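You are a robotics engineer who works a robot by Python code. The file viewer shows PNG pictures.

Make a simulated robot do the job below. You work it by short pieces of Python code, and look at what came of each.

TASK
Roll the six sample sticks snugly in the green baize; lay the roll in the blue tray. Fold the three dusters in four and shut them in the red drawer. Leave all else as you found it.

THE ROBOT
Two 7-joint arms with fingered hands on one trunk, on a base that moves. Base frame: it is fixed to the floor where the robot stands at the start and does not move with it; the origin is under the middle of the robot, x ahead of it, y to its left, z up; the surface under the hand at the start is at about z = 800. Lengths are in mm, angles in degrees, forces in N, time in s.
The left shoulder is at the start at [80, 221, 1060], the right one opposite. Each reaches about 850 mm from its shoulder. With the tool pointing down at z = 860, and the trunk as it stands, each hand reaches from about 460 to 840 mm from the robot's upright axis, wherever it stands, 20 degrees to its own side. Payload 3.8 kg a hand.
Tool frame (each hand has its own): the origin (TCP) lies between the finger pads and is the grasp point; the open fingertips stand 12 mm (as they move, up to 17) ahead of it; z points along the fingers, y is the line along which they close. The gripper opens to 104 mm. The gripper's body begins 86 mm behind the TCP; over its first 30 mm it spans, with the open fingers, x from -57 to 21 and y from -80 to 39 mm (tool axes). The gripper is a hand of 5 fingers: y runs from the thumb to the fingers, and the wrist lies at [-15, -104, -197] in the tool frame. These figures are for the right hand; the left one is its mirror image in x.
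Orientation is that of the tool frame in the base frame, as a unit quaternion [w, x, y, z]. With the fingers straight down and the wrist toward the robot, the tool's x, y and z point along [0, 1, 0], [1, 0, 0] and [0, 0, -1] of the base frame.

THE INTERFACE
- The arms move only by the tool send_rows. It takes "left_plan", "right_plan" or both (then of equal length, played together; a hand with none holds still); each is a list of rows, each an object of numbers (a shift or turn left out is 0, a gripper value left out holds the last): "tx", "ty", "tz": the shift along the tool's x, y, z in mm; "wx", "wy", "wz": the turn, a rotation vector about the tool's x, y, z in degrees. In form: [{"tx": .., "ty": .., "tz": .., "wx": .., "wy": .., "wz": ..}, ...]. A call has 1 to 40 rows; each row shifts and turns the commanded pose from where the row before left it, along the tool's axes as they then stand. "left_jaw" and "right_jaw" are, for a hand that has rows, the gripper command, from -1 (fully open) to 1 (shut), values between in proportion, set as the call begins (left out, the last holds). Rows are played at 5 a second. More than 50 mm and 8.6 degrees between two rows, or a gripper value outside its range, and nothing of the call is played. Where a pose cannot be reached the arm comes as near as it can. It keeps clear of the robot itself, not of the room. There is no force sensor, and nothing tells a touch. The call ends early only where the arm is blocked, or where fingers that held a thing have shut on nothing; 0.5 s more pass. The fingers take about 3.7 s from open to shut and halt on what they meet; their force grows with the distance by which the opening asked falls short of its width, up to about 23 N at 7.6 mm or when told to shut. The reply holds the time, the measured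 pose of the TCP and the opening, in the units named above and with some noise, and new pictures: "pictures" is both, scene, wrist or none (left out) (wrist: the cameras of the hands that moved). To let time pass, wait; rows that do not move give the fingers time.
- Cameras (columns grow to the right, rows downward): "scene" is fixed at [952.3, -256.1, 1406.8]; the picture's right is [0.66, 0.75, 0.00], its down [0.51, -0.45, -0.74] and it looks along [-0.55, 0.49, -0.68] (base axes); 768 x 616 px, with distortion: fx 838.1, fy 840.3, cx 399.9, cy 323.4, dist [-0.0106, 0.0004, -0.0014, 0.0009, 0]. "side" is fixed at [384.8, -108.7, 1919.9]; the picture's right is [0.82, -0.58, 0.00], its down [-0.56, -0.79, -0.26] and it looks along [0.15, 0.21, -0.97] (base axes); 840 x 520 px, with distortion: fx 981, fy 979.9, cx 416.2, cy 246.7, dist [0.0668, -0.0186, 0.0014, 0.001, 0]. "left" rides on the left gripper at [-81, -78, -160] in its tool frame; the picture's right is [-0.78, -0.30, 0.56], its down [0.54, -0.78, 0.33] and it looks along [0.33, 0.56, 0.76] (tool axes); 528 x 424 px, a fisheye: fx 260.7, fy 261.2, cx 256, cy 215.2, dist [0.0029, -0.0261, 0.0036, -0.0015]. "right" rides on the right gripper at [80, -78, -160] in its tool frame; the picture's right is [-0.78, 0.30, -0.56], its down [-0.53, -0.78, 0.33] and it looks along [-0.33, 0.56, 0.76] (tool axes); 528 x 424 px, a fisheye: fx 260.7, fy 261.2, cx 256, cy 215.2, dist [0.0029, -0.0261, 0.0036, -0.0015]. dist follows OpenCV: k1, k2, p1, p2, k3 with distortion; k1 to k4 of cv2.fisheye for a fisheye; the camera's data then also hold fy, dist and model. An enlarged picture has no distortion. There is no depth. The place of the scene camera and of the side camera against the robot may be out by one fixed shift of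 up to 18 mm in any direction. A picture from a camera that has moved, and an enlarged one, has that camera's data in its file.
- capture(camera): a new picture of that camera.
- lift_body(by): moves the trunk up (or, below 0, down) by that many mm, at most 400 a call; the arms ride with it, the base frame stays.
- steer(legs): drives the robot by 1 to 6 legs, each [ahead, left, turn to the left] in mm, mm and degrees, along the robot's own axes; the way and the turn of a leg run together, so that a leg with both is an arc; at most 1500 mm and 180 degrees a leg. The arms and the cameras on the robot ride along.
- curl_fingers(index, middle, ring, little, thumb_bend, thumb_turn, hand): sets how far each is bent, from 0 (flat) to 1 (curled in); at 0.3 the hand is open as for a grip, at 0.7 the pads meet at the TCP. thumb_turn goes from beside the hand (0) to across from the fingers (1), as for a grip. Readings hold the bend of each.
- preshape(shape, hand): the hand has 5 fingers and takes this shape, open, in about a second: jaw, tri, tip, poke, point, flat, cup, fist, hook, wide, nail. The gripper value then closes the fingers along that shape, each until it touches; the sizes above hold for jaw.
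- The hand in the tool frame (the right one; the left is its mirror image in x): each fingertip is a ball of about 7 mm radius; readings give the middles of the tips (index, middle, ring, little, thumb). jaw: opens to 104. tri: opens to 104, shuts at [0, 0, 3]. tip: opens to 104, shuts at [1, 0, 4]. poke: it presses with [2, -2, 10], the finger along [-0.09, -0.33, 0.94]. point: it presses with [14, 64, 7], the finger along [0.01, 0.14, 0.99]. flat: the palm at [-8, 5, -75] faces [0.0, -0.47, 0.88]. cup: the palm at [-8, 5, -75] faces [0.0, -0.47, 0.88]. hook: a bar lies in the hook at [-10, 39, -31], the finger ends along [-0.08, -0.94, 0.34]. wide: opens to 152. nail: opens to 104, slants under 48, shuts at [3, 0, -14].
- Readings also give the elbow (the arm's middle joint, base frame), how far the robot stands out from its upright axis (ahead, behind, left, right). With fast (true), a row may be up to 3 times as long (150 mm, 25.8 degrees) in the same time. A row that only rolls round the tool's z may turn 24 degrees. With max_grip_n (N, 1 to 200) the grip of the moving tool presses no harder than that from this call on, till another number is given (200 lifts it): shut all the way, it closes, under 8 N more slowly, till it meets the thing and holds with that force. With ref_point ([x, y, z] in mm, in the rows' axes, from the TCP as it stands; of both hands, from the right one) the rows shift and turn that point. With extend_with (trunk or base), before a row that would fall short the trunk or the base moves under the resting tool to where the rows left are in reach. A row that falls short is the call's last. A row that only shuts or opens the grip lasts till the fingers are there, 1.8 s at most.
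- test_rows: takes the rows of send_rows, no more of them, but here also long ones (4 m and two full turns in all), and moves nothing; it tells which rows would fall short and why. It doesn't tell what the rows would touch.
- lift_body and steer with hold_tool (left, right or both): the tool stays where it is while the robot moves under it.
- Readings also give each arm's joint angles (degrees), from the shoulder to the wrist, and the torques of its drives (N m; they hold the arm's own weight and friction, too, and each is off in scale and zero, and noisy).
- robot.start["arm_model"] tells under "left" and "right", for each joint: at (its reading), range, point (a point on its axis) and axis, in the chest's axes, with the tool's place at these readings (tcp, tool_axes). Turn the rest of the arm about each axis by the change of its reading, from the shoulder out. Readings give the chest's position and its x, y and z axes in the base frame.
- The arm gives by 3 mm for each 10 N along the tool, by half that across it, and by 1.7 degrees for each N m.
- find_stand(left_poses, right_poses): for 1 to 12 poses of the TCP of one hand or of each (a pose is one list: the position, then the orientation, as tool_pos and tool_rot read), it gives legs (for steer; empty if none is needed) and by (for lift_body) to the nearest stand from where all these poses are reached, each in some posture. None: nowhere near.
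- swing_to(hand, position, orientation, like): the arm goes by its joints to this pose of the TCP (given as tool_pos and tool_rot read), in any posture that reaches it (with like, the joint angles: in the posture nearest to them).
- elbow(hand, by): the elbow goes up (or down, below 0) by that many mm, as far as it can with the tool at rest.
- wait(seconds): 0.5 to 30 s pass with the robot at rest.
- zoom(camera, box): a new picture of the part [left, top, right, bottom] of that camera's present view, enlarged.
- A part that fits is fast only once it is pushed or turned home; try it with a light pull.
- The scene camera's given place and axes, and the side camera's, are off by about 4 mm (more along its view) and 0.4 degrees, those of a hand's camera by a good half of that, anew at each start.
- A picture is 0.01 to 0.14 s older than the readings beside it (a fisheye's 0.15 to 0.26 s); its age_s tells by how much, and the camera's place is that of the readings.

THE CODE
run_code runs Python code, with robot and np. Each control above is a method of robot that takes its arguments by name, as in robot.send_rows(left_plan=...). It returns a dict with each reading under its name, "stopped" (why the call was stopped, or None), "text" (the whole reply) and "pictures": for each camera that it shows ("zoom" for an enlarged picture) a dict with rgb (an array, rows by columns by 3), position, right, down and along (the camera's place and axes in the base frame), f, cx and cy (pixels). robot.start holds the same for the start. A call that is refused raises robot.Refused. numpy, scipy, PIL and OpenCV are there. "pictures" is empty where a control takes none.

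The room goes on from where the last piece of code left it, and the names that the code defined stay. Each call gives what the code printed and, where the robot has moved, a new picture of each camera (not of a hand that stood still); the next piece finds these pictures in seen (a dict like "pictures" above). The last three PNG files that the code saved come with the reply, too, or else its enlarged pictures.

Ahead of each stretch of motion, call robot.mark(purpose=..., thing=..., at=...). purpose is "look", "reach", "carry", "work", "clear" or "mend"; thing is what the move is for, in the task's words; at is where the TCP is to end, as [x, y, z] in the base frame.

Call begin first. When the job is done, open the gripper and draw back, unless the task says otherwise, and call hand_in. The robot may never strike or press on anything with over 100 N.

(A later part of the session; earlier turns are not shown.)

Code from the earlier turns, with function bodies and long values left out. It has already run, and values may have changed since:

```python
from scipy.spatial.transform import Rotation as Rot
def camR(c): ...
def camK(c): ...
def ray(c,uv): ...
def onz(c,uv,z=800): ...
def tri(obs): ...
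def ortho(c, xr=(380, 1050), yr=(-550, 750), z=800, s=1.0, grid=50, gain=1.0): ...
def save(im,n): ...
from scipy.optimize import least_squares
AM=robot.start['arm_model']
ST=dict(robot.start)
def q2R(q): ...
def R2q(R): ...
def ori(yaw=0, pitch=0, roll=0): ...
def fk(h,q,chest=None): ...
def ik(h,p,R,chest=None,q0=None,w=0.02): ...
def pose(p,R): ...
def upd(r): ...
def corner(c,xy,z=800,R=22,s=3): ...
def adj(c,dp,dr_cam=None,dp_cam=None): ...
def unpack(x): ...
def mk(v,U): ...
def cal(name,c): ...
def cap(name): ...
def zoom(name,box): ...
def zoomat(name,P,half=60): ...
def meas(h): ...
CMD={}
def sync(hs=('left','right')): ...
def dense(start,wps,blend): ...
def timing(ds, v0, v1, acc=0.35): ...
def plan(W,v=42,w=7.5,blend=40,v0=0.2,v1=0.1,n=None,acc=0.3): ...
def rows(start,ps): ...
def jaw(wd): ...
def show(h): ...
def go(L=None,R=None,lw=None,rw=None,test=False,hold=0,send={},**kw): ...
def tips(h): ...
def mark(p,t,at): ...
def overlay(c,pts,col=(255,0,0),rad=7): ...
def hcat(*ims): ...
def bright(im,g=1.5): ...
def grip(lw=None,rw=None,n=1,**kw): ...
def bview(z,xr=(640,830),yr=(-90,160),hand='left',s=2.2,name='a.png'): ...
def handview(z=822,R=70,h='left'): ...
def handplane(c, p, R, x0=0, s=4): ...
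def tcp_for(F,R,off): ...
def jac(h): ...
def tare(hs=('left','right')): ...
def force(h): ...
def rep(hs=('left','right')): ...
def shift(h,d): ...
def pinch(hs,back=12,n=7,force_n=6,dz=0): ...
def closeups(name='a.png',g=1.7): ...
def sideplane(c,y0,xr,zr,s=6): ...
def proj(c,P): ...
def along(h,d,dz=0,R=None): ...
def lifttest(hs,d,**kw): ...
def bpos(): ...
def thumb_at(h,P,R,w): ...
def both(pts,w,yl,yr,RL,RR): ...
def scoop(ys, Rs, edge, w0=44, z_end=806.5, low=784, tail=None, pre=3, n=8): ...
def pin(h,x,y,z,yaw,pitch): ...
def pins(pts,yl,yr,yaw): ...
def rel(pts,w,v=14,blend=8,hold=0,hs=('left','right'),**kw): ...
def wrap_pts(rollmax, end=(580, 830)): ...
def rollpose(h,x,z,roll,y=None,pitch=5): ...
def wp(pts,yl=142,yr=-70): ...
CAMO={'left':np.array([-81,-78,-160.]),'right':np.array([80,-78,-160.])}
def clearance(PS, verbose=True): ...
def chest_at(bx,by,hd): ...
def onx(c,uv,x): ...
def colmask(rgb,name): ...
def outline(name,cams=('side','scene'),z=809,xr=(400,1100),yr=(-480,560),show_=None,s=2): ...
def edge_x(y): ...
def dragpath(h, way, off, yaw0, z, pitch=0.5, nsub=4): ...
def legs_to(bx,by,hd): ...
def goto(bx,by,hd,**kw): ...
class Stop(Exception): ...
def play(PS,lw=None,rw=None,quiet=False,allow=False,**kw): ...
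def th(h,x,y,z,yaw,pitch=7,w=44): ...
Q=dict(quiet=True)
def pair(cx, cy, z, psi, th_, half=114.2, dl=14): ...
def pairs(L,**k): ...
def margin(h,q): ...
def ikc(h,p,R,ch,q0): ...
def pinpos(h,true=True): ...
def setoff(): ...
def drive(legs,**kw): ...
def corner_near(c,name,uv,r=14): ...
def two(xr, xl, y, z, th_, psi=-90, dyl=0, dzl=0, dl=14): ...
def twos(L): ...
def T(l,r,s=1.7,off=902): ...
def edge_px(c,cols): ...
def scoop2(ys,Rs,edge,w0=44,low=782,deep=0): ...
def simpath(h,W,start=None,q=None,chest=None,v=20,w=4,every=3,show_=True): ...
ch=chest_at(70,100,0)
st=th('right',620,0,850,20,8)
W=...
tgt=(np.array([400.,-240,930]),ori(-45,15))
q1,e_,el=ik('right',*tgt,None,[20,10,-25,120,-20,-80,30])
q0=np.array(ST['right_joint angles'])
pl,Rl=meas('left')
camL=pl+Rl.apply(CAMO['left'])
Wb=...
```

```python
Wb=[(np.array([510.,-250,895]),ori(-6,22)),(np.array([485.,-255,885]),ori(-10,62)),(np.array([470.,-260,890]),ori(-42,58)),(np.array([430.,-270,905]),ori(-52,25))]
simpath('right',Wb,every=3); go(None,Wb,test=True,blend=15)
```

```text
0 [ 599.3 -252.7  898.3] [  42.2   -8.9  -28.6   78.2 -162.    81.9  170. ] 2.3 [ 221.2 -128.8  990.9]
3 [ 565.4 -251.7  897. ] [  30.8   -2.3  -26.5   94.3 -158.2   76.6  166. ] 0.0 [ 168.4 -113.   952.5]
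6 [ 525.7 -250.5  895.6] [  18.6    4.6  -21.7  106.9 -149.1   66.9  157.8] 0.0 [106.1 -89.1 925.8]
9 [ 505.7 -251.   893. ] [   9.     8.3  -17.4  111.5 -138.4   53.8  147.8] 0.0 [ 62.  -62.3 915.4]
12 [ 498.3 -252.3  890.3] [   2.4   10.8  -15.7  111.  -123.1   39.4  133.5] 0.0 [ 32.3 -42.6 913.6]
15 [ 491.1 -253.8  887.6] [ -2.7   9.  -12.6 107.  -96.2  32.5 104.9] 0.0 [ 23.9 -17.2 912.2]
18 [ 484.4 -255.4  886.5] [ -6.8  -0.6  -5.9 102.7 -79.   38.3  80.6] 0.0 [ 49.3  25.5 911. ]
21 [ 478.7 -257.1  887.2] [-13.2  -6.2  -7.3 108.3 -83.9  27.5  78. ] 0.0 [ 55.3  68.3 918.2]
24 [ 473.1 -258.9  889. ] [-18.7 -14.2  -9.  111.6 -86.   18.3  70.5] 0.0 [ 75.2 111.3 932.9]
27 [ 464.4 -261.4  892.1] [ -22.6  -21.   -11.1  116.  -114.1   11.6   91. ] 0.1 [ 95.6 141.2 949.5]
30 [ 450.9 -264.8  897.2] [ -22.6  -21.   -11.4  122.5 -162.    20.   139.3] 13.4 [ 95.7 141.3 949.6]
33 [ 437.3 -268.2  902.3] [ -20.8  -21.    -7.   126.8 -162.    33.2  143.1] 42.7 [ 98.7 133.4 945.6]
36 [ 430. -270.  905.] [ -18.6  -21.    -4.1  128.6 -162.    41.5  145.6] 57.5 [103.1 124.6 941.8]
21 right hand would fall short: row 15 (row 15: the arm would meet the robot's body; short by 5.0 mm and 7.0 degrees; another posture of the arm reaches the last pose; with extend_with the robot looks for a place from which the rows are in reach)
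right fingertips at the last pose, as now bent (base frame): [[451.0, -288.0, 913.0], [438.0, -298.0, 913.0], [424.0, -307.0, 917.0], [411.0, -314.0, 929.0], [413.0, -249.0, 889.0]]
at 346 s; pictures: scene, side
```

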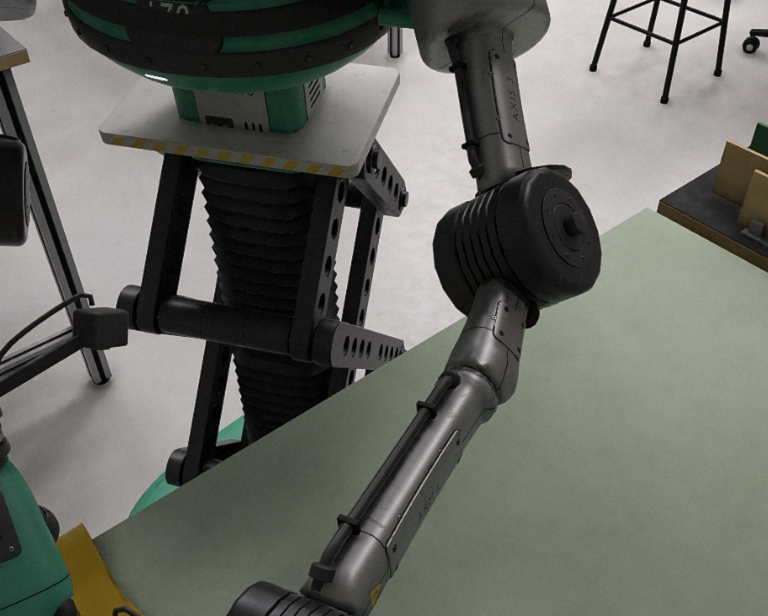

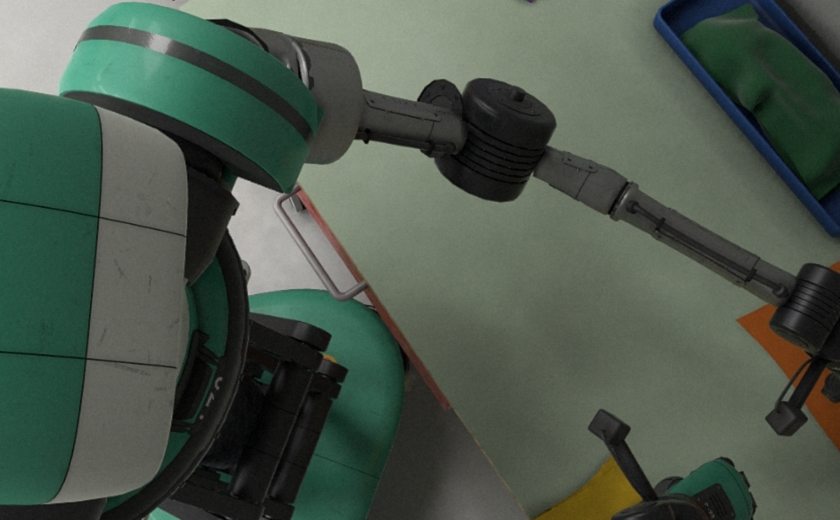

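```python
Wb=[(np.array([520.,-250,900]),ori(-6,20)),(np.array([470.,-250,895]),ori(-8,45))]
qa,_,_=simpath('right',Wb,show_=False); print(qa)
tgt=(np.array([430.,-290,920]),ori(-40,15))
q1,e_,el=ik('right',*tgt,None,[15,15,-30,120,-30,-75,45]); print(q1,e_,el)
for f in np.linspace(0,1,6):
    P,M,pts=fk('right',qa+(q1-qa)*f); cam=P+M@CAMO['right']; print(round(f,1),P,cam,round(min(np.linalg.norm(P-camL),np.linalg.norm(cam-camL))))
t=go(None,Wb,test=True,blend=20)
def quat(R): x,y,z,w=R.as_quat(); return [float(w),float(x),float(y),float(z)]
def swing(h,p,R,like):
    r=upd(robot.swing_to(hand=h,position=[float(a) for a in p],orientation=quat(R),like=[float(a) for a in like])); sync((h,)); print(h,ST[h+'_joint angles'],CMD[h][0]); return r
if 'short' not in t:
    mark('clear','yellow duster',tgt[0])
    go(None,Wb,blend=20,send=Q); print(ST['right_joint angles'])
    swing('right',*tgt,q1)
```

```text
[  -3.3   13.4  -12.3  114.1 -111.6   36.7  124.4]
[ 15.6  24.  -28.2 125.8   8.1 -73.   24.8] 0.010132135353346783 [  18.  -125.8  939.9]
0.0 [ 470. -250.  895.] [ 314.5 -147.3  953. ] 263
0.2 [ 485.9 -292.7 1006.2] [ 344.6 -158.5  995.5] 226
0.4 [ 469.2 -344.5 1059.3] [ 371.1 -177.  1038.4] 262
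0.6 [ 453.3 -377.6 1042.9] [ 390.6 -193.9 1063.4] 287
0.8 [ 447.1 -361.2  982.3] [ 401.7 -189.8 1063.7] 285
1.0 [ 430. -290.  920.] [ 392.  -153.7 1054.4] 294
10 every row is in reach
right fingertips at the last pose, as now bent (base frame): [[493.0, -247.0, 913.0], [491.0, -264.0, 912.0], [486.0, -279.0, 915.0], [477.0, -293.0, 926.0], [450.0, -247.0, 871.0]]
[-0.7, 23.1, -18.4, 114.1, -108.6, 28.2, 129.1]
right [16.4, 25.3, -29.0, 125.7, 9.0, -72.8, 26.0] [ 429.8 -290.7  919.7]
at 352 s; pictures: scene, right, side
```

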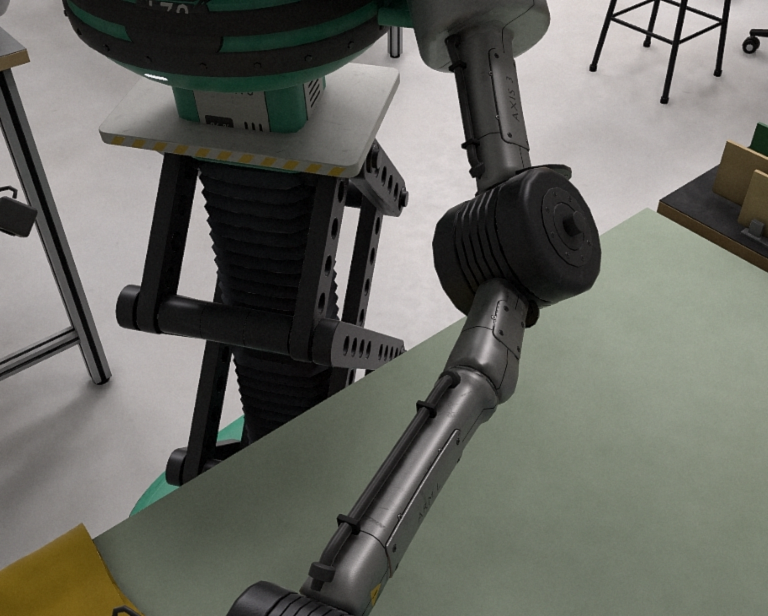

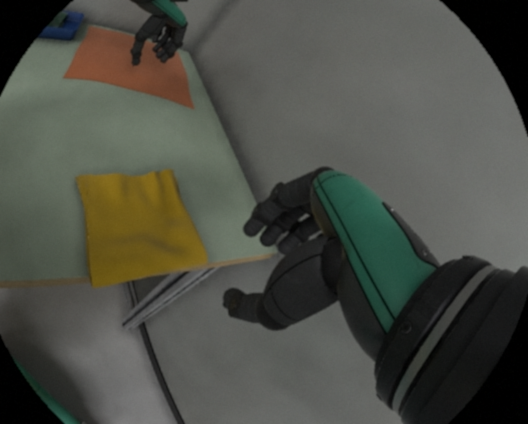

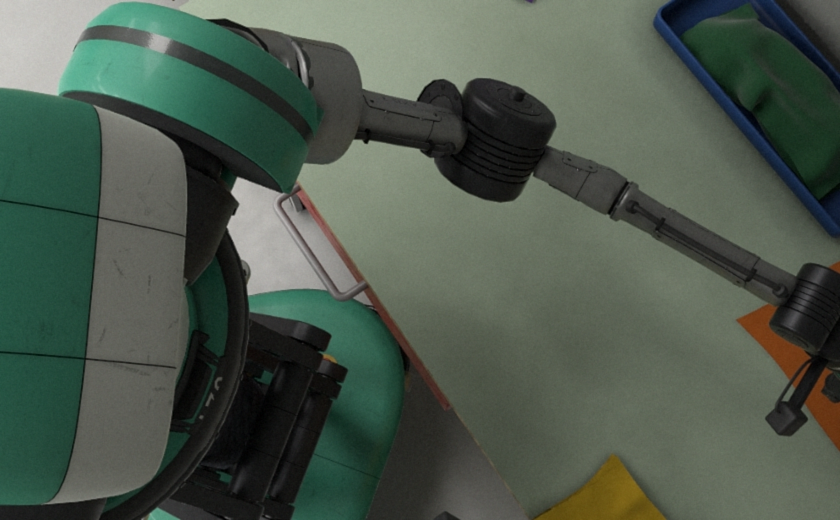

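```python
def trail(corners,p0,way,ds=4):
    C=np.array(corners,float); p=np.array(p0,float); c=C.mean(0); r=np.linalg.norm(p-c); l=(r*r+12330)/r; rel_=C-p; a0=np.arctan2(*(p-c)[::-1]); a=a0; out=[]
    for w_ in way:
        w_=np.array(w_,float); n=int(np.linalg.norm(w_-p)/ds)+1; d=(w_-p)/n
        for i in range(n):
            a+=np.linalg.norm(d)*np.sin(np.arctan2(d[1],d[0])-a)/l; p=p+d; t_=a-a0
            out.append((p.copy(),np.degrees(t_),p+rel_@np.array([[np.cos(t_),np.sin(t_)],[-np.sin(t_),np.cos(t_)]])))
    return out
CO=[(800,-152),(786,-422),(1050,-437),(1065,-172)]
for way in([(720,-282),(690,-200),(660,-60),(570,60),(545,100)],[(735,-282),(715,-230),(690,-40),(620,70),(555,105)]):
    o=trail(CO,(826,-283),way); print(way)
    for p,t_,C in o[::14]+[o[-1]]: print(p,round(t_),C.round().tolist())
```

```text
[(720, -282), (690, -200), (660, -60), (570, 60), (545, 100)]
[ 822.1 -283. ] 0 [[796.0, -152.0], [782.0, -422.0], [1046.0, -436.0], [1061.0, -171.0]]
[ 767.1 -282.4] 2 [[738.0, -152.0], [731.0, -422.0], [995.0, -430.0], [1003.0, -165.0]]
[ 717.3 -274.5] 1 [[690.0, -144.0], [679.0, -414.0], [943.0, -426.0], [955.0, -160.0]]
[ 698.2 -222.4] -11 [[698.0, -89.0], [632.0, -351.0], [888.0, -417.0], [954.0, -160.0]]
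[ 683.3 -168.9] -22 [[709.0, -38.0], [594.0, -282.0], [832.0, -396.0], [947.0, -157.0]]
[ 671.7 -114.4] -32 [[719.0, 10.0], [564.0, -211.0], [779.0, -364.0], [933.0, -148.0]]
[660. -60.] -40 [[725.0, 57.0], [540.0, -140.0], [731.0, -322.0], [914.0, -130.0]]
[626.8 -15.8] -41 [[694.0, 100.0], [505.0, -93.0], [693.0, -280.0], [879.0, -91.0]]
[593.7  28.4] -42 [[663.0, 143.0], [470.0, -47.0], [655.0, -236.0], [845.0, -51.0]]
[561.7  73.3] -44 [[633.0, 186.0], [437.0, 0.0], [618.0, -193.0], [811.0, -11.0]]
[545. 100.] -44 [[618.0, 212.0], [419.0, 29.0], [597.0, -167.0], [793.0, 12.0]]
[(735, -282), (715, -230), (690, -40), (620, 70), (555, 105)]
[ 822. -283.] 0 [[796.0, -152.0], [782.0, -422.0], [1046.0, -436.0], [1061.0, -171.0]]
[ 766.7 -282.3] 2 [[737.0, -152.0], [730.0, -422.0], [995.0, -430.0], [1003.0, -165.0]]
[ 726.4 -259.7] -3 [[708.0, -127.0], [679.0, -396.0], [942.0, -426.0], [971.0, -162.0]]
[ 711.9 -206.2] -15 [[721.0, -73.0], [637.0, -330.0], [887.0, -414.0], [972.0, -162.0]]
[ 704.6 -150.8] -27 [[741.0, -22.0], [606.0, -257.0], [834.0, -390.0], [968.0, -160.0]]
[697.3 -95.4] -37 [[755.0, 25.0], [582.0, -183.0], [784.0, -353.0], [955.0, -150.0]]
[690. -40.] -45 [[764.0, 71.0], [564.0, -110.0], [740.0, -307.0], [938.0, -130.0]]
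[660.3   6.7] -46 [[737.0, 116.0], [532.0, -61.0], [705.0, -262.0], [906.0, -89.0]]
[630.6  53.3] -47 [[709.0, 162.0], [502.0, -12.0], [671.0, -216.0], [875.0, -46.0]]
[589.2  86.6] -44 [[661.0, 199.0], [464.0, 13.0], [645.0, -179.0], [839.0, 2.0]]
[555. 105.] -40 [[619.0, 222.0], [435.0, 24.0], [628.0, -157.0], [809.0, 36.0]]
at 352 s; pictures: none, as the robot has not moved
```

```python
way=[(742,-282),(726,-232),(706,-40),(640,60),(600,92)]
o=trail(CO,(826,-283),way)
for p,t_,C in o[::14]+[o[-1]]: print(p,round(t_),C.round().tolist())
idx=[int(np.argmin([np.linalg.norm(p-w_) for p,_,_ in o])) for w_ in way]
Wd=[th('left',*o[i][0],810.5,-58+o[i][1],8) for i in idx]
Wp=[th('left',826,-283,826,-58,8),th('left',826,-283,810.5,-58,8)]
t=go(Wp+Wd,test=True,blend=20)
if 'short' not in t:
    mark('reach','orange duster',Wp[-1][0])
    go(Wp,v=18,blend=8,send=Q); print(tips('left')[:,2],meas('left')[0]-CMD['left'][0])
```

```text
[ 822.2 -283. ] 0 [[796.0, -152.0], [782.0, -422.0], [1046.0, -437.0], [1061.0, -171.0]]
[ 768.7 -282.3] 2 [[739.0, -152.0], [732.0, -422.0], [997.0, -430.0], [1005.0, -165.0]]
[ 734. -257.] -4 [[717.0, -125.0], [684.0, -393.0], [947.0, -426.0], [980.0, -163.0]]
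[ 723.1 -204.6] -16 [[734.0, -71.0], [646.0, -327.0], [896.0, -415.0], [984.0, -164.0]]
[ 717.4 -149.7] -28 [[755.0, -22.0], [617.0, -254.0], [844.0, -390.0], [981.0, -162.0]]
[711.7 -94.9] -38 [[771.0, 25.0], [595.0, -181.0], [795.0, -353.0], [969.0, -153.0]]
[706. -40.] -46 [[782.0, 70.0], [579.0, -108.0], [752.0, -308.0], [952.0, -134.0]]
[675.2   6.7] -47 [[752.0, 116.0], [547.0, -60.0], [718.0, -262.0], [920.0, -90.0]]
[644.4  53.3] -47 [[723.0, 162.0], [515.0, -12.0], [684.0, -216.0], [888.0, -46.0]]
[603.1  89.5] -44 [[676.0, 202.0], [478.0, 18.0], [656.0, -177.0], [852.0, 3.0]]
[600.  92.] -44 [[672.0, 204.0], [475.0, 20.0], [654.0, -174.0], [849.0, 6.0]]
16 every row is in reach
left fingertips at the last pose, as now bent (base frame): [[583.0, 33.0, 817.0], [600.0, 29.0, 817.0], [616.0, 25.0, 821.0], [630.0, 23.0, 833.0], [601.0, 89.0, 809.0]]
[818.9 819.3 823.8 835.8 811.8] [-1.   0.4  3.3]
at 353 s; pictures: scene, left, side
```

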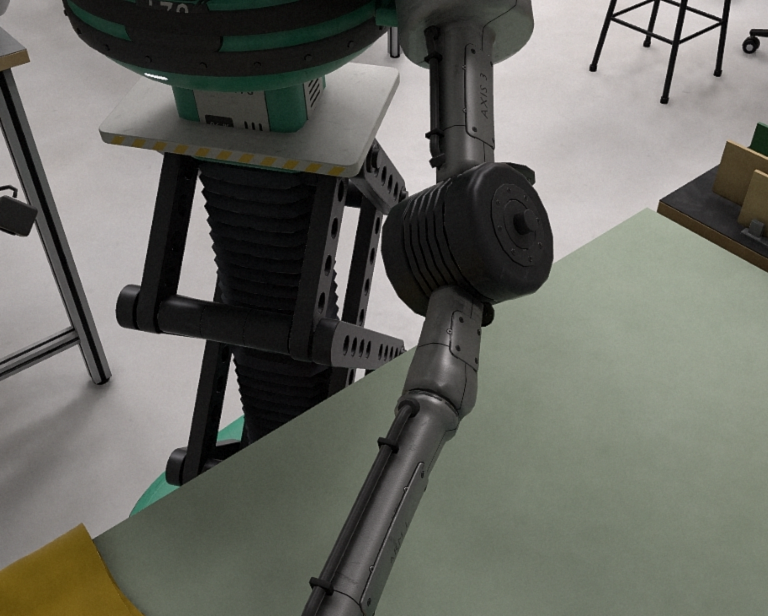

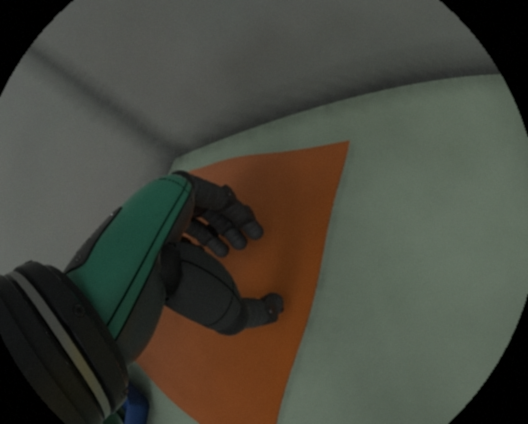

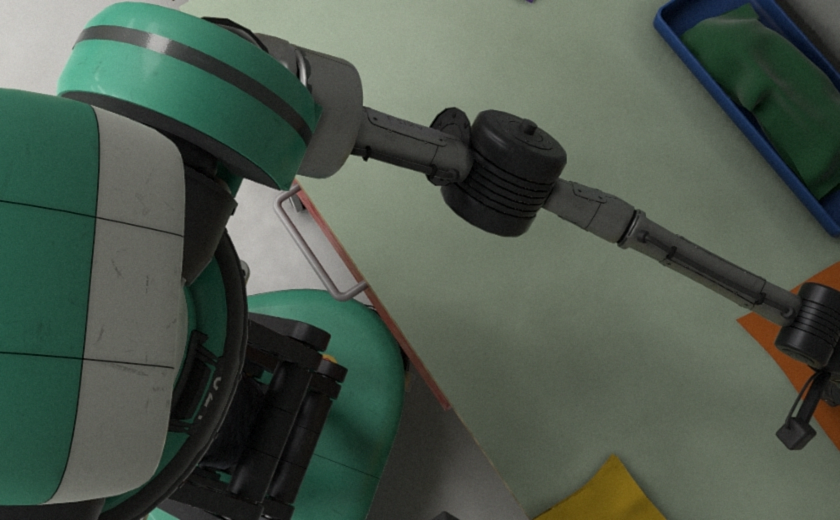

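```python
mark('carry','orange duster (slide to the front edge)',Wd[-1][0])
go(Wd[:4],v=22,blend=25,acc=0.2,v1=0.3,send=Q); print(tips('left')[4],meas('left')[0]-CMD['left'][0])
save(hcat(ortho(cap('side'),xr=(430,1050),yr=(-380,300),z=809,s=1.3,gain=1.4),ortho(cap('right'),xr=(430,1050),yr=(-380,300),z=807,s=1.3,gain=1.4)),'a.png')
```

```text
[642.4  56.8 811.1] [ 1.1 -0.3  2.5]
at 358 s; pictures: scene, left, side, a.png
```

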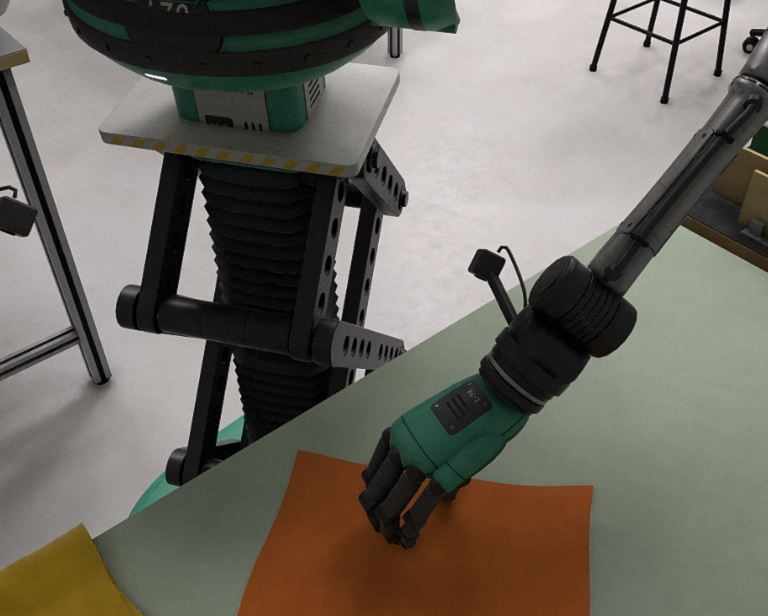

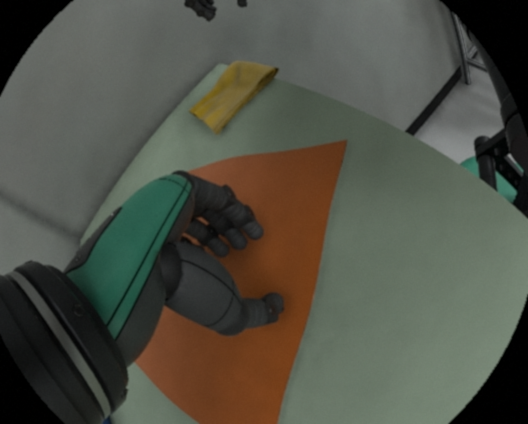

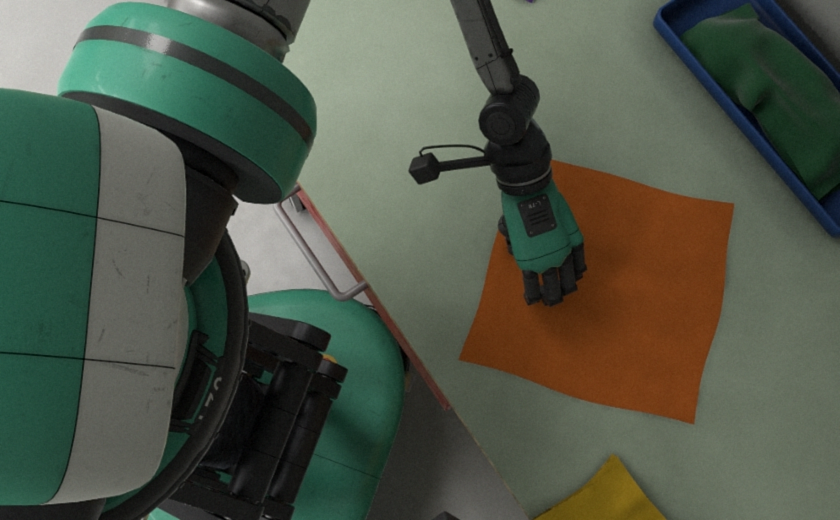

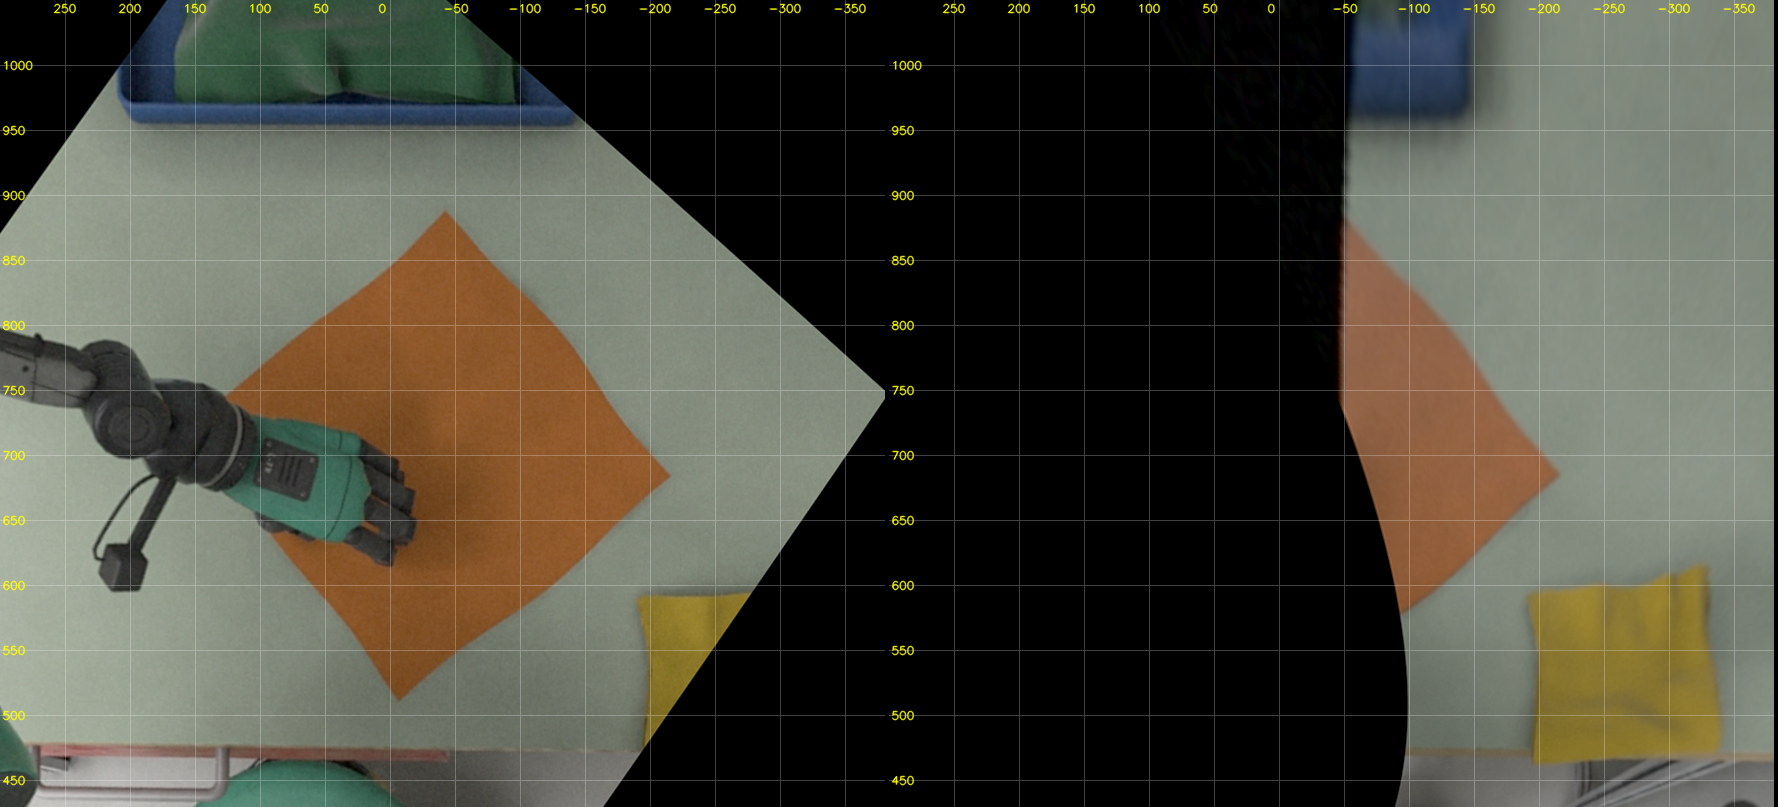

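```python
W=[Wd[-1],th('left',600,92,832,-98,10),th('left',640,-20,870,-85,10)]
W=[Wd[-1],th('left',598,93,835,-100,10),th('left',690,-75,875,-88,10)]
# where the hands will be after the base has moved
def ride(p,st):
    b=ST['robot x, y, heading']; return np.array([st[0],st[1],0])+Rot.from_euler('z',st[2]-b[2],degrees=True).apply(np.array(p)-[b[0],b[1],0])
print(ride(W[-1][0],(70,120,0)),ride(CMD['right'][0],(70,120,0)))
t=go(W,test=True,blend=6)
if 'short' not in t:
    go(W[:1],v=18,send=Q)
    mark('reach','orange duster (near corners)',ride(W[-1][0],(70,120,0)))
    go(W[1:],v=36,blend=12,send=Q)
    goto(70,120,0)
    Wo=outline('orange',('side','scene'))
```

```text
[548.7 358.4 881.6] [549.9  38.1 919.7]
9 every row is in reach
left fingertips at the last pose, as now bent (base frame): [[687.0, -136.0, 883.0], [704.0, -136.0, 883.0], [721.0, -135.0, 888.0], [735.0, -134.0, 900.0], [691.0, -78.0, 874.0]]
base [69.0, 118.3, 0.9] chest [62.4, 119.6, 1206.6] [540.0, 380.0, 520.0, 400.0] [('left', array([543.6, 362.2, 882.5])), ('right', array([548.8,  43.2, 919.8]))]
orange centre 666 11 size 275 281 angle 44.2 corners [[854.0, 13.0], [666.0, 206.0], [480.0, 16.0], [666.0, -176.0]]
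at 365 s; pictures: scene, right, left, side
```

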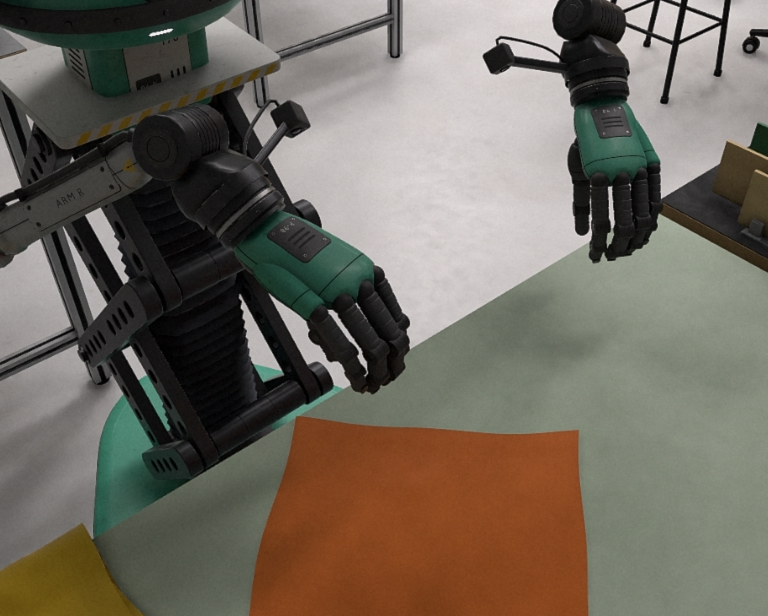

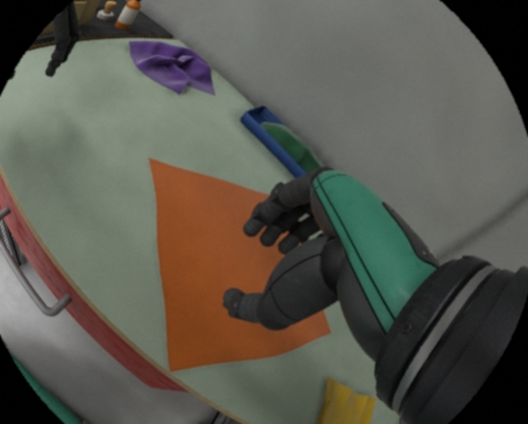

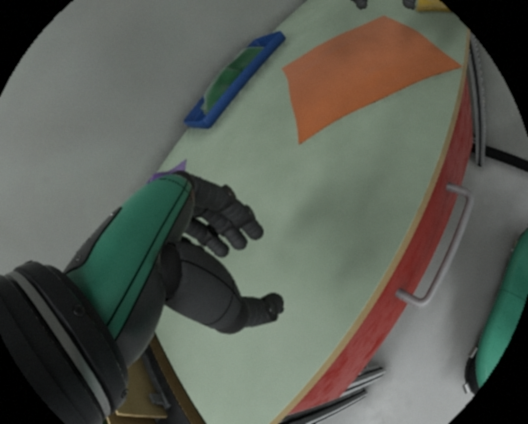

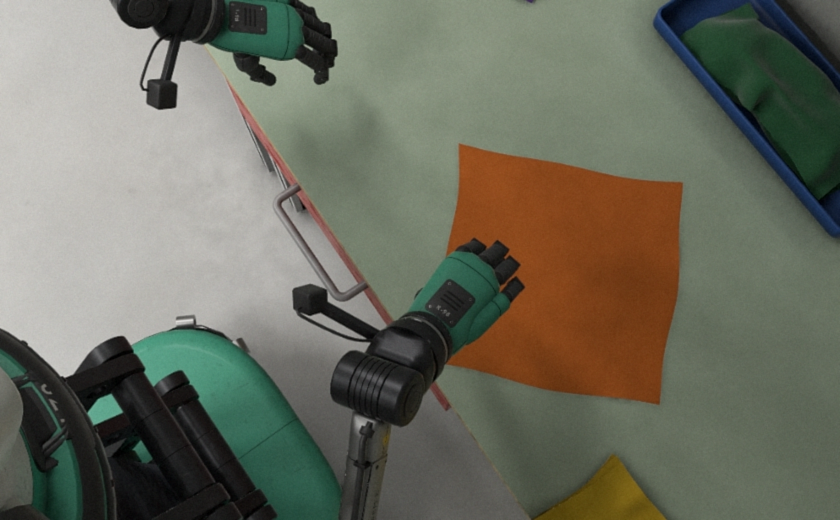

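```python
def swingdrag(cL,cR,yR,over=17,inset=28,zp=811,n=4,yaws=(-14,14)):
    cL,cR=np.array(cL,float),np.array(cR,float); u=cL-cR; Ln=np.linalg.norm(u); u/=Ln; nn=np.array([u[1],-u[0]])
    a0=np.degrees(np.arctan2(u[1],u[0])); a1=88.8; d=Ln-2*inset
    r0=cR+inset*u+inset*nn; r1=np.array([edge_x(yR+inset)-over+inset,yR+inset]); L=[];R=[]
    for i in range(n+1):
        f=i/n; a=a0+(a1-a0)*f; r=r0+(r1-r0)*f; l=r+d*np.array([np.cos(np.radians(a)),np.sin(np.radians(a))])
        L.append((l[0],l[1],zp,yaws[0]+a-a1)); R.append((r[0],r[1],zp,yaws[1]+a-a1))
    return L,R
Lc,Rc=swingdrag((666,206),(480,16),-10); print(np.array(Lc),np.array(Rc))
def above(h,c,dz): return th(h,c[0],c[1],c[2]+dz,c[3])
La=[above('left',Lc[0],18),above('left',Lc[0],0)]; Ra=[above('right',Rc[0],18),above('right',Rc[0],0.5)]
Lb=[above('left',c,0) for c in Lc[1:]]; Rb=[above('right',c,0.5) for c in Rc[1:]]
clearance(plan({'left':La+Lb,'right':Ra+Rb},blend=8))
t=go(La+Lb,Ra+Rb,test=True,blend=8)
if 'short' not in t:
    mark('reach','orange duster (near corners)',Ra[-1][0])
    go(La,Ra,v=34,blend=12,send=Q); print(tips('left')[:,2],tips('right')[:,2],[(meas(h)[0]-CMD[h][0]) for h in CMD])
    mark('work','orange duster (pull its edge to the table edge)',Rb[-1][0])
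    go(Lb,Rb,v=17,blend=20,acc=0.2,send=Q); print(tips('left')[4],tips('right')[4],ST['left_width'],ST['right_width'])
    k=dict(xr=(430,820),yr=(-80,340),z=809,s=1.8,gain=1.4)
    save(hcat(ortho(cap('side'),**k),ortho(cap('scene'),**k)),'a.png')
```

```text
[[666.4 166.4 811.  -57.2]
 [627.9 191.6 811.  -46.4]
 [585.2 210.7 811.  -35.6]
 [539.7 222.9 811.  -24.8]
 [492.6 227.8 811.  -14. ]] [[519.6  16.4 811.  -29.2]
 [511.7  16.8 811.  -18.4]
 [503.9  17.2 811.   -7.6]
 [496.   17.6 811.    3.2]
 [488.2  18.  811.   14. ]]
{'left': array([130., 142.,  71.,  76.,  46.,  -7.,   6.]), 'right': array([130., 149.,  71.,  75.,  46.,  -7.,   6.]), 'between': 86}
15 left hand would fall short: row 5, 6, 7, 8, 10, 11, 12, 13, 15 (row 5: joint 1, 2, 5 at its end (1 is at the shoulder); short by 21.0 mm and 2.0 degrees; another posture of the arm reaches the last pose; with extend_with the robot looks for a place from which the rows are in reach)
left fingertips at the last pose, as now bent (base frame): [[551.0, 208.0, 816.0], [555.0, 224.0, 816.0], [560.0, 241.0, 820.0], [563.0, 255.0, 832.0], [496.0, 228.0, 810.0]]
right fingertips at the last pose, as now bent (base frame): [[545.0, 38.0, 816.0], [549.0, 21.0, 816.0], [554.0, 6.0, 820.0], [558.0, -8.0, 832.0], [490.0, 18.0, 809.0]]
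at 365 s; pictures: scene, side
```

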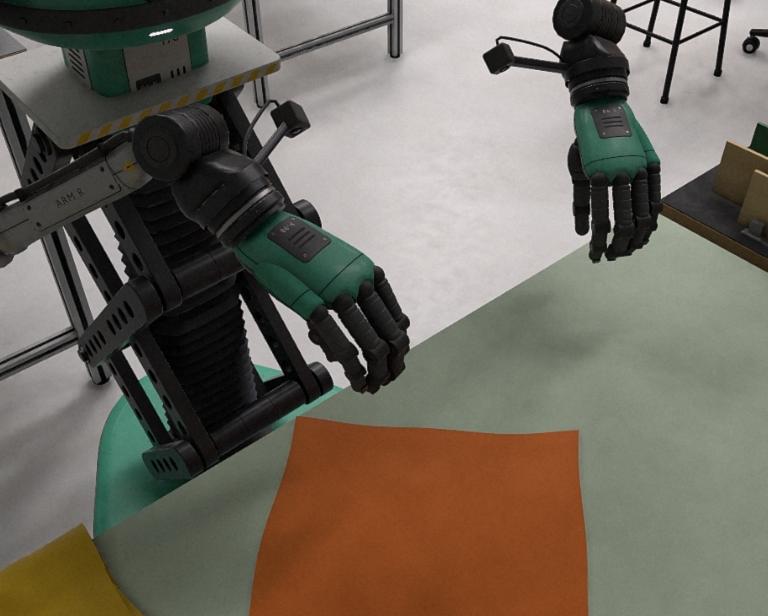

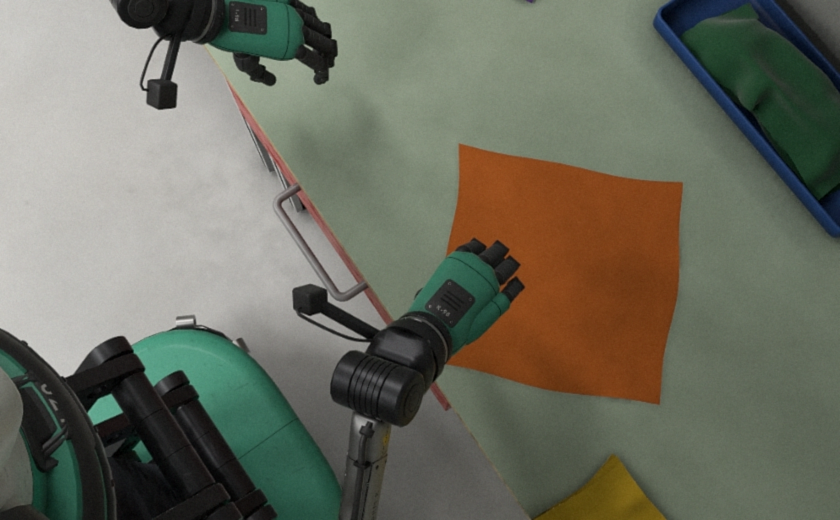

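```python
print(ST['left_joint angles'],ST['left_elbow'],ST['right_joint angles'],ST['right_elbow'])
print(ik('left',*CMD['left'],None,[20,20,-20,115,40,-80,-10]))
print(ik('left',*La[0],None,[40,20,-30,70,50,-70,-30]))
```

```text
[-42.9, 129.2, 9.0, 115.9, 143.9, 9.7, -38.5] [256.1, 567.0, 1308.1] [16.4, 25.3, -29.0, 125.7, 8.9, -72.8, 26.0] [185.0, -212.1, 943.9]
(array([  4.9,  28. ,   3.8, 115.8,  48.6, -70.6, -22.5]), 0.006786361228419755, array([127.3, 480.5, 946.7]))
(array([ 48.5,   7.3, -31.1,  59.4,  53.6, -60.8, -41.6]), 0.006326772018516418, array([ 318.8,  365.6, 1010.1]))
at 365 s; pictures: none, as the robot has not moved
```

```python
tg=th('left',650,200,880,-50,8); q1,e_,el=ik('left',*tg,None,[45,15,-30,70,50,-65,-40]); print(q1,e_,el)
q0=np.array(ST['left_joint angles'])
for f in np.linspace(0,1,9):
    P,M,pts=fk('left',q0+(q1-q0)*f); print(round(f,2),P,P+M@CAMO['left'],pts[3])
# null-space route with the tool at rest
q=q0.copy()
def ik_el(h,p,R,q0,zel):
    rg=np.array(AM[h]['range'])
    def f(q):
        P,M,pts=fk(h,q); return np.r_[P-p,200*(Rot.from_matrix(M)*R.inv()).as_rotvec(),0.3*(pts[3][2]-zel),0.01*(q-q0)]
    r=least_squares(f,np.clip(q0,rg[:,0]+2.1,rg[:,1]-2.1),bounds=(rg[:,0]+2,rg[:,1]-2)); return r.x,np.linalg.norm(r.fun[:6]),fk(h,r.x)[2][3]
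for z in range(1290,930,-30):
    q,e_,el=ik_el('left',*CMD['left'],q,z); print(z,q,round(e_,1),el)
```

```text
[ 43.5  13.7 -27.3  77.3  48.7 -66.6 -28.3] 0.0031238444456228886 [298.5 399.5 995.9]
0.0 [542.7 362.4 882.3] [ 410.9  349.  1026.1] [ 255.8  566.3 1308.4]
0.12 [566.8 439.1 916.9] [ 423.5  417.5 1048.3] [ 194.7  606.4 1285.2]
0.25 [570.7 498.1 924.9] [ 422.8  469.8 1049.7] [ 145.7  629.  1237.5]
0.38 [569.7 527.2 906.9] [ 422.   497.1 1031.5] [ 118.3  632.5 1173.3]
0.5 [576.4 518.4 873.5] [ 431.9  493.6 1002.9] [ 117.7  616.8 1104.2]
0.62 [596.2 470.4 841.4] [456.4 457.8 977.5] [ 143.2  582.8 1042.8]
0.75 [625.7 389.2 827.1] [491.5 392.3 969.3] [ 189.   533.  1000.2]
0.88 [654.9 286.6 841.1] [526.3 303.8 987.4] [244.9 470.5 983.9]
1.0 [672.5 177.  885.6] [ 546.5  201.2 1033.2] [298.5 399.5 995.9]
1290 [-44.5 124.8  12.5 115.7 162.    7.9 -59.9] 0.8 [ 246.   578.9 1293.7]
1260 [-45.8 122.3  14.1 115.3 162.    7.2 -62.2] 5.0 [ 240.3  585.7 1284. ]
1230 [-47.4 119.8  15.9 114.9 162.    6.5 -64.5] 9.3 [ 234.4  592.  1274.1]
1200 [-49.3 117.3  18.  114.5 162.    5.9 -66.7] 13.6 [ 228.2  597.8 1264. ]
1170 [-51.6 114.9  20.5 114.2 162.    5.4 -69. ] 17.9 [ 221.9  603.1 1253.6]
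1140 [-54.3 112.5  23.4 114.  162.    5.  -71.3] 22.3 [ 215.5  607.8 1243.1]
1110 [-57.6 110.1  27.  113.8 162.    4.6 -73.6] 26.7 [ 208.8  611.9 1232.5]
1080 [-61.8 107.9  31.3 113.6 162.    4.4 -76. ] 31.2 [ 202.   615.5 1221.7]
1050 [-64.  106.6  33.7 113.7 162.    4.4 -77.2] 33.4 [ 197.6  617.4 1216.4]
1020 [-64.  106.1  33.7 114.  162.    4.4 -77.7] 33.8 [ 195.2  618.3 1215.4]
990 [-64.  105.5  33.8 114.3 162.    4.5 -78.1] 34.3 [ 192.7  619.2 1214.5]
960 [-64.  105.   33.8 114.6 162.    4.5 -78.5] 34.9 [ 190.3  620.1 1213.6]
at 365 s; pictures: none, as the robot has not moved
```

```python
Wm=[th('left',560,280,925,-42,10)]
t=go(Wm,test=True); qa,we,mm=simpath('left',Wm,show_=False); print(qa,we)
tg=th('left',645,195,900,-52,8); q1,e_,el=ik('left',*tg,None,[45,15,-30,70,50,-65,-40]); print(q1,e_,el)
for f in np.linspace(0,1,9):
    P,M,pts=fk('left',qa+(q1-qa)*f); print(round(f,2),P,P+M@CAMO['left'],pts[3])
c=cap('scene'); print([onz(c,uv,832) for uv in[(660,205),(715,190),(740,215),(768,235)]])
```

```text
6 every row is in reach
left fingertips at the last pose, as now bent (base frame): [[603.0, 237.0, 933.0], [614.0, 250.0, 933.0], [626.0, 262.0, 937.0], [634.0, 273.0, 949.0], [563.0, 281.0, 923.0]]
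[-46.6 143.   23.  109.8 148.5   2.6 -34.2] 0.0006153716912717728
[ 44.7  13.9 -27.4  79.4  49.9 -69.5 -28. ] 0.0031907052360751966 [ 302.5  400.6 1000.1]
0.0 [585.2 260.  931.6] [ 453.3  269.8 1075.6] [ 302.2  510.  1331.9]
0.12 [620.1 386.4 985.6] [ 472.8  373.8 1113.6] [ 235.5  571.2 1324.6]
0.25 [ 615.6  493.1 1004. ] [ 464.4  461.3 1124. ] [ 173.7  613.2 1284.7]
0.38 [596.1 559.  981.6] [ 448.5  517.2 1102.9] [ 131.8  632.4 1219.2]
0.5 [585.2 570.2 931.2] [ 443.9  530.9 1060.7] [ 119.5  627.3 1141.4]
0.62 [594.8 523.9 877.7] [ 460.   499.1 1017.2] [ 139.2  598.2 1067.6]
0.75 [621.8 429.4 847.3] [492.7 425.7 994.2] [ 185.1  547.7 1013.4]
0.88 [651.6 304.8 856.1] [ 526.7  321.2 1005.7] [244.8 480.  989.7]
1.0 [666.7 171.4 905.6] [ 541.7  199.9 1053.2] [ 302.5  400.6 1000.1]
[array([512.6, 541.6, 832. ]), array([538.3, 621.1, 832. ]), array([588.8, 597. , 832. ]), array([632.7, 586. , 832. ])]
at 365 s; pictures: scene, side
```

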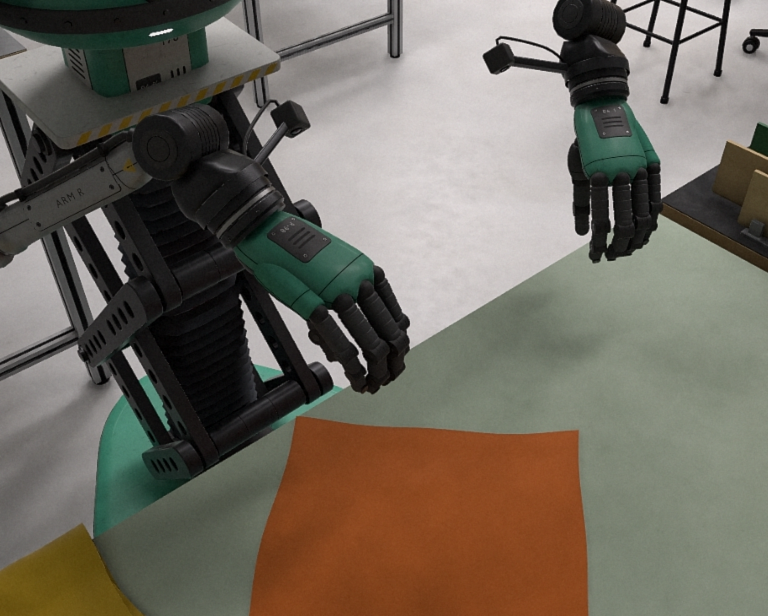

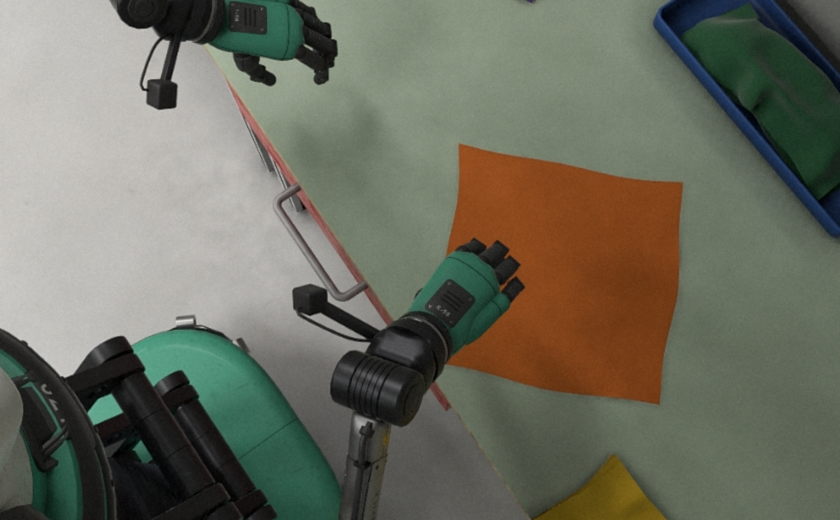

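```python
def seg(h,qa,qb):
    X=np.array([fk(h,qa+(qb-qa)*f)[0] for f in np.linspace(0,1,13)]); return X
q0=np.array(ST['left_joint angles']); tg=th('left',655,180,875,-55,8)
for zel in(1230,1180,1130,1080):
  for mid in[th('left',560,300,900,-45,5),th('left',590,260,900,-50,5)]:
    qm,e_,el=ik_el('left',*mid,np.array([-20,90,10,110,110,-25,-35.]),zel)
    q1,e1,el1=ik('left',*tg,None,[45,15,-30,70,50,-65,-40])
    A=seg('left',q0,qm); B=seg('left',qm,q1); print(zel,qm,round(e_,1),'ymax',A[:,1].max().round(),B[:,1].max().round(),'zmin',A[:,2].min().round(),B[:,2].min().round())
```

```text
1230 [-64.  128.6  44.6 104.9  94.7 -17.3   2.3] 0.9 ymax 362.0 678.0 zmin 882.0 777.0
1230 [-64.  140.9  42.3  96.  121.1 -14.2 -19.2] 1.1 ymax 362.0 695.0 zmin 882.0 777.0
1180 [-64.  128.   44.6 105.3  94.  -17.1   2.6] 2.7 ymax 362.0 677.0 zmin 882.0 777.0
1180 [-64.  140.4  42.4  96.3 120.3 -14.  -18.7] 2.5 ymax 362.0 694.0 zmin 882.0 778.0
1130 [-64.  127.4  44.7 105.7  93.3 -17.    3. ] 4.6 ymax 362.0 675.0 zmin 882.0 778.0
1130 [-64.  140.   42.5  96.7 119.5 -13.9 -18.2] 3.9 ymax 362.0 693.0 zmin 882.0 778.0
1080 [-64.  126.9  44.7 106.1  92.6 -16.8   3.3] 6.5 ymax 362.0 674.0 zmin 882.0 778.0
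1080 [-64.  139.5  42.6  97.1 118.8 -13.7 -17.7] 5.3 ymax 362.0 692.0 zmin 882.0 778.0
at 365 s; pictures: none, as the robot has not moved
```

```python
HP=np.array([[0,-38,10],[0,38,10],[58,45,-10],[58,30,-70],[-24,0,-70],[15,-104,-197]])
def nearest(h,qa,qb):
    best=1e9;zm=1e9
    for f in np.linspace(0,1,25):
        P,M,pts=fk(h,qa+(qb-qa)*f); Qp=P+HP@M.T
        d=np.hypot(np.maximum(520-Qp[:,0],0),np.maximum(590-Qp[:,1],0)); best=min(best,d.min()); zm=min(zm,Qp[Qp[:,0]>470,2].min() if (Qp[:,0]>470).any() else 1e9)
    return round(best),round(zm)
for tg in[th('left',645,195,900,-52,8),th('left',600,230,900,-52,8),th('left',560,260,900,-52,8),th('left',520,300,900,-55,8),th('left',560,260,900,-70,0)]:
  for zel in(960,1020,1080):
    q1,e1,el1=ik_el('left',*tg,np.array([30,25,-20,90,60,-65,-35.]),zel); print(tg[0],zel,q1,round(e1,1),nearest('left',q0,q1))
```

```text
[666.7 171.4 905.6] 960 [ 38.7  -4.   -6.   80.1  30.7 -80.2 -41.2] 1.7 (24, 819)
[666.7 171.4 905.6] 1020 [ 49.2  20.7 -37.7  79.4  57.6 -63.7 -23.3] 0.0 (19, 824)
[666.7 171.4 905.6] 1080 [ 63.9  31.7 -63.3  79.4  73.9 -49.6 -15.8] 0.0 (2, 828)
[621.7 206.4 905.6] 960 [ 32.1  10.1 -13.1  93.4  42.6 -80.1 -33.1] 0.0 (72, 834)
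[621.7 206.4 905.6] 1020 [ 44.1  32.8 -39.4  93.4  62.2 -62.  -18.5] 0.0 (58, 843)
[621.7 206.4 905.6] 1080 [ 59.3  42.8 -62.1  93.4  73.4 -49.  -12.1] 0.0 (37, 848)
[581.7 236.4 905.6] 960 [ 26.4  22.4 -15.8 103.8  51.3 -77.2 -27.6] 0.0 (104, 849)
[581.7 236.4 905.6] 1020 [ 36.9  41.  -35.7 103.8  64.4 -61.5 -17.1] 0.0 (88, 856)
[581.7 236.4 905.6] 1080 [ 52.6  51.4 -57.4 103.8  73.2 -48.8 -11.1] 0.0 (66, 861)
[540.5 275.5 905.6] 960 [ 18.5  29.1  -9.8 111.4  58.9 -78.6 -31.4] 0.0 (123, 865)
[540.5 275.5 905.6] 1020 [ 25.9  47.4 -25.7 111.4  70.3 -62.9 -23.6] 0.0 (118, 866)
[540.5 275.5 905.6] 1080 [ 40.4  59.5 -46.  111.4  78.6 -50.  -19.3] 0.0 (96, 866)
[574.1 231.3 901.5] 960 [ 32.2   8.9  -9.3  94.5  45.5 -97.5 -48.7] 0.0 (86, 836)
[574.1 231.3 901.5] 1020 [ 43.2  33.6 -35.9  94.5  70.3 -77.2 -36. ] 0.0 (73, 847)
[574.1 231.3 901.5] 1080 [ 57.9  44.3 -58.3  94.5  83.9 -63.4 -32.7] 0.0 (53, 852)
at 365 s; pictures: none, as the robot has not moved
```

```python
tg=th('left',560,260,905,-52,8); q1,e1,el1=ik_el('left',*tg,np.array([30,25,-20,90,60,-65,-35.]),975); print(q1,nearest('left',q0,q1))
mark('reach','orange duster (near corners)',La[-1][0])
swing('left',*tg,q1); print(ST['left_elbow'])
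clearance(plan({'left':La+Lb,'right':Ra+Rb},blend=8))
t=go(La+Lb,Ra+Rb,test=True,blend=8)
if 'short' not in t:
    go(La,Ra,v=34,blend=12,send=Q); print(tips('left')[:,2],tips('right')[:,2],[(meas(h)[0]-CMD[h][0]) for h in CMD])
    mark('work','orange duster (pull its edge to the table edge)',Rb[-1][0])
    go(Lb,Rb,v=17,blend=20,acc=0.2,send=Q); print(tips('left')[4],tips('right')[4],ST['left_width'],ST['right_width'],ST['left_joint angles'],ST['right_joint angles'])
    k=dict(xr=(430,820),yr=(-80,340),z=809,s=1.8,gain=1.4)
    save(hcat(ortho(cap('side'),**k),ortho(cap('scene'),**k)),'a.png')
```

```text
[ 28.9  28.1 -20.6 104.2  55.4 -73.6 -23.9] (102, 854)
left [29.0, 28.7, -21.2, 104.4, 55.7, -73.1, -23.1] [581.7 235.8 910.4]
[231.0, 473.9, 976.1]
{'left': array([130., 142.,  71.,  76.,  46.,  -7.,   6.]), 'right': array([130., 149.,  71.,  75.,  46.,  -7.,   6.]), 'between': 86}
15 every row is in reach
left fingertips at the last pose, as now bent (base frame): [[552.0, 208.0, 816.0], [556.0, 224.0, 816.0], [561.0, 241.0, 820.0], [564.0, 254.0, 832.0], [496.0, 228.0, 809.0]]
right fingertips at the last pose, as now bent (base frame): [[545.0, 38.0, 816.0], [549.0, 22.0, 816.0], [553.0, 6.0, 820.0], [558.0, -8.0, 832.0], [489.0, 18.0, 809.0]]
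[819.1 819.6 824.1 836.1 813.3] [818.1 817.9 822.  833.4 812.1] [array([-0.8,  0.4,  4.2]), array([-0.2,  1. ,  2.7])]
[495.9 227.4 811.7] [489.1  17.  812. ] 44.4 44.9 [6.9, 22.5, -27.4, 117.6, 6.4, -66.0, 21.3] [10.9, 31.8, -34.6, 119.5, 7.0, -65.6, 33.4]
at 375 s; pictures: scene, right, left, side, a.png
```

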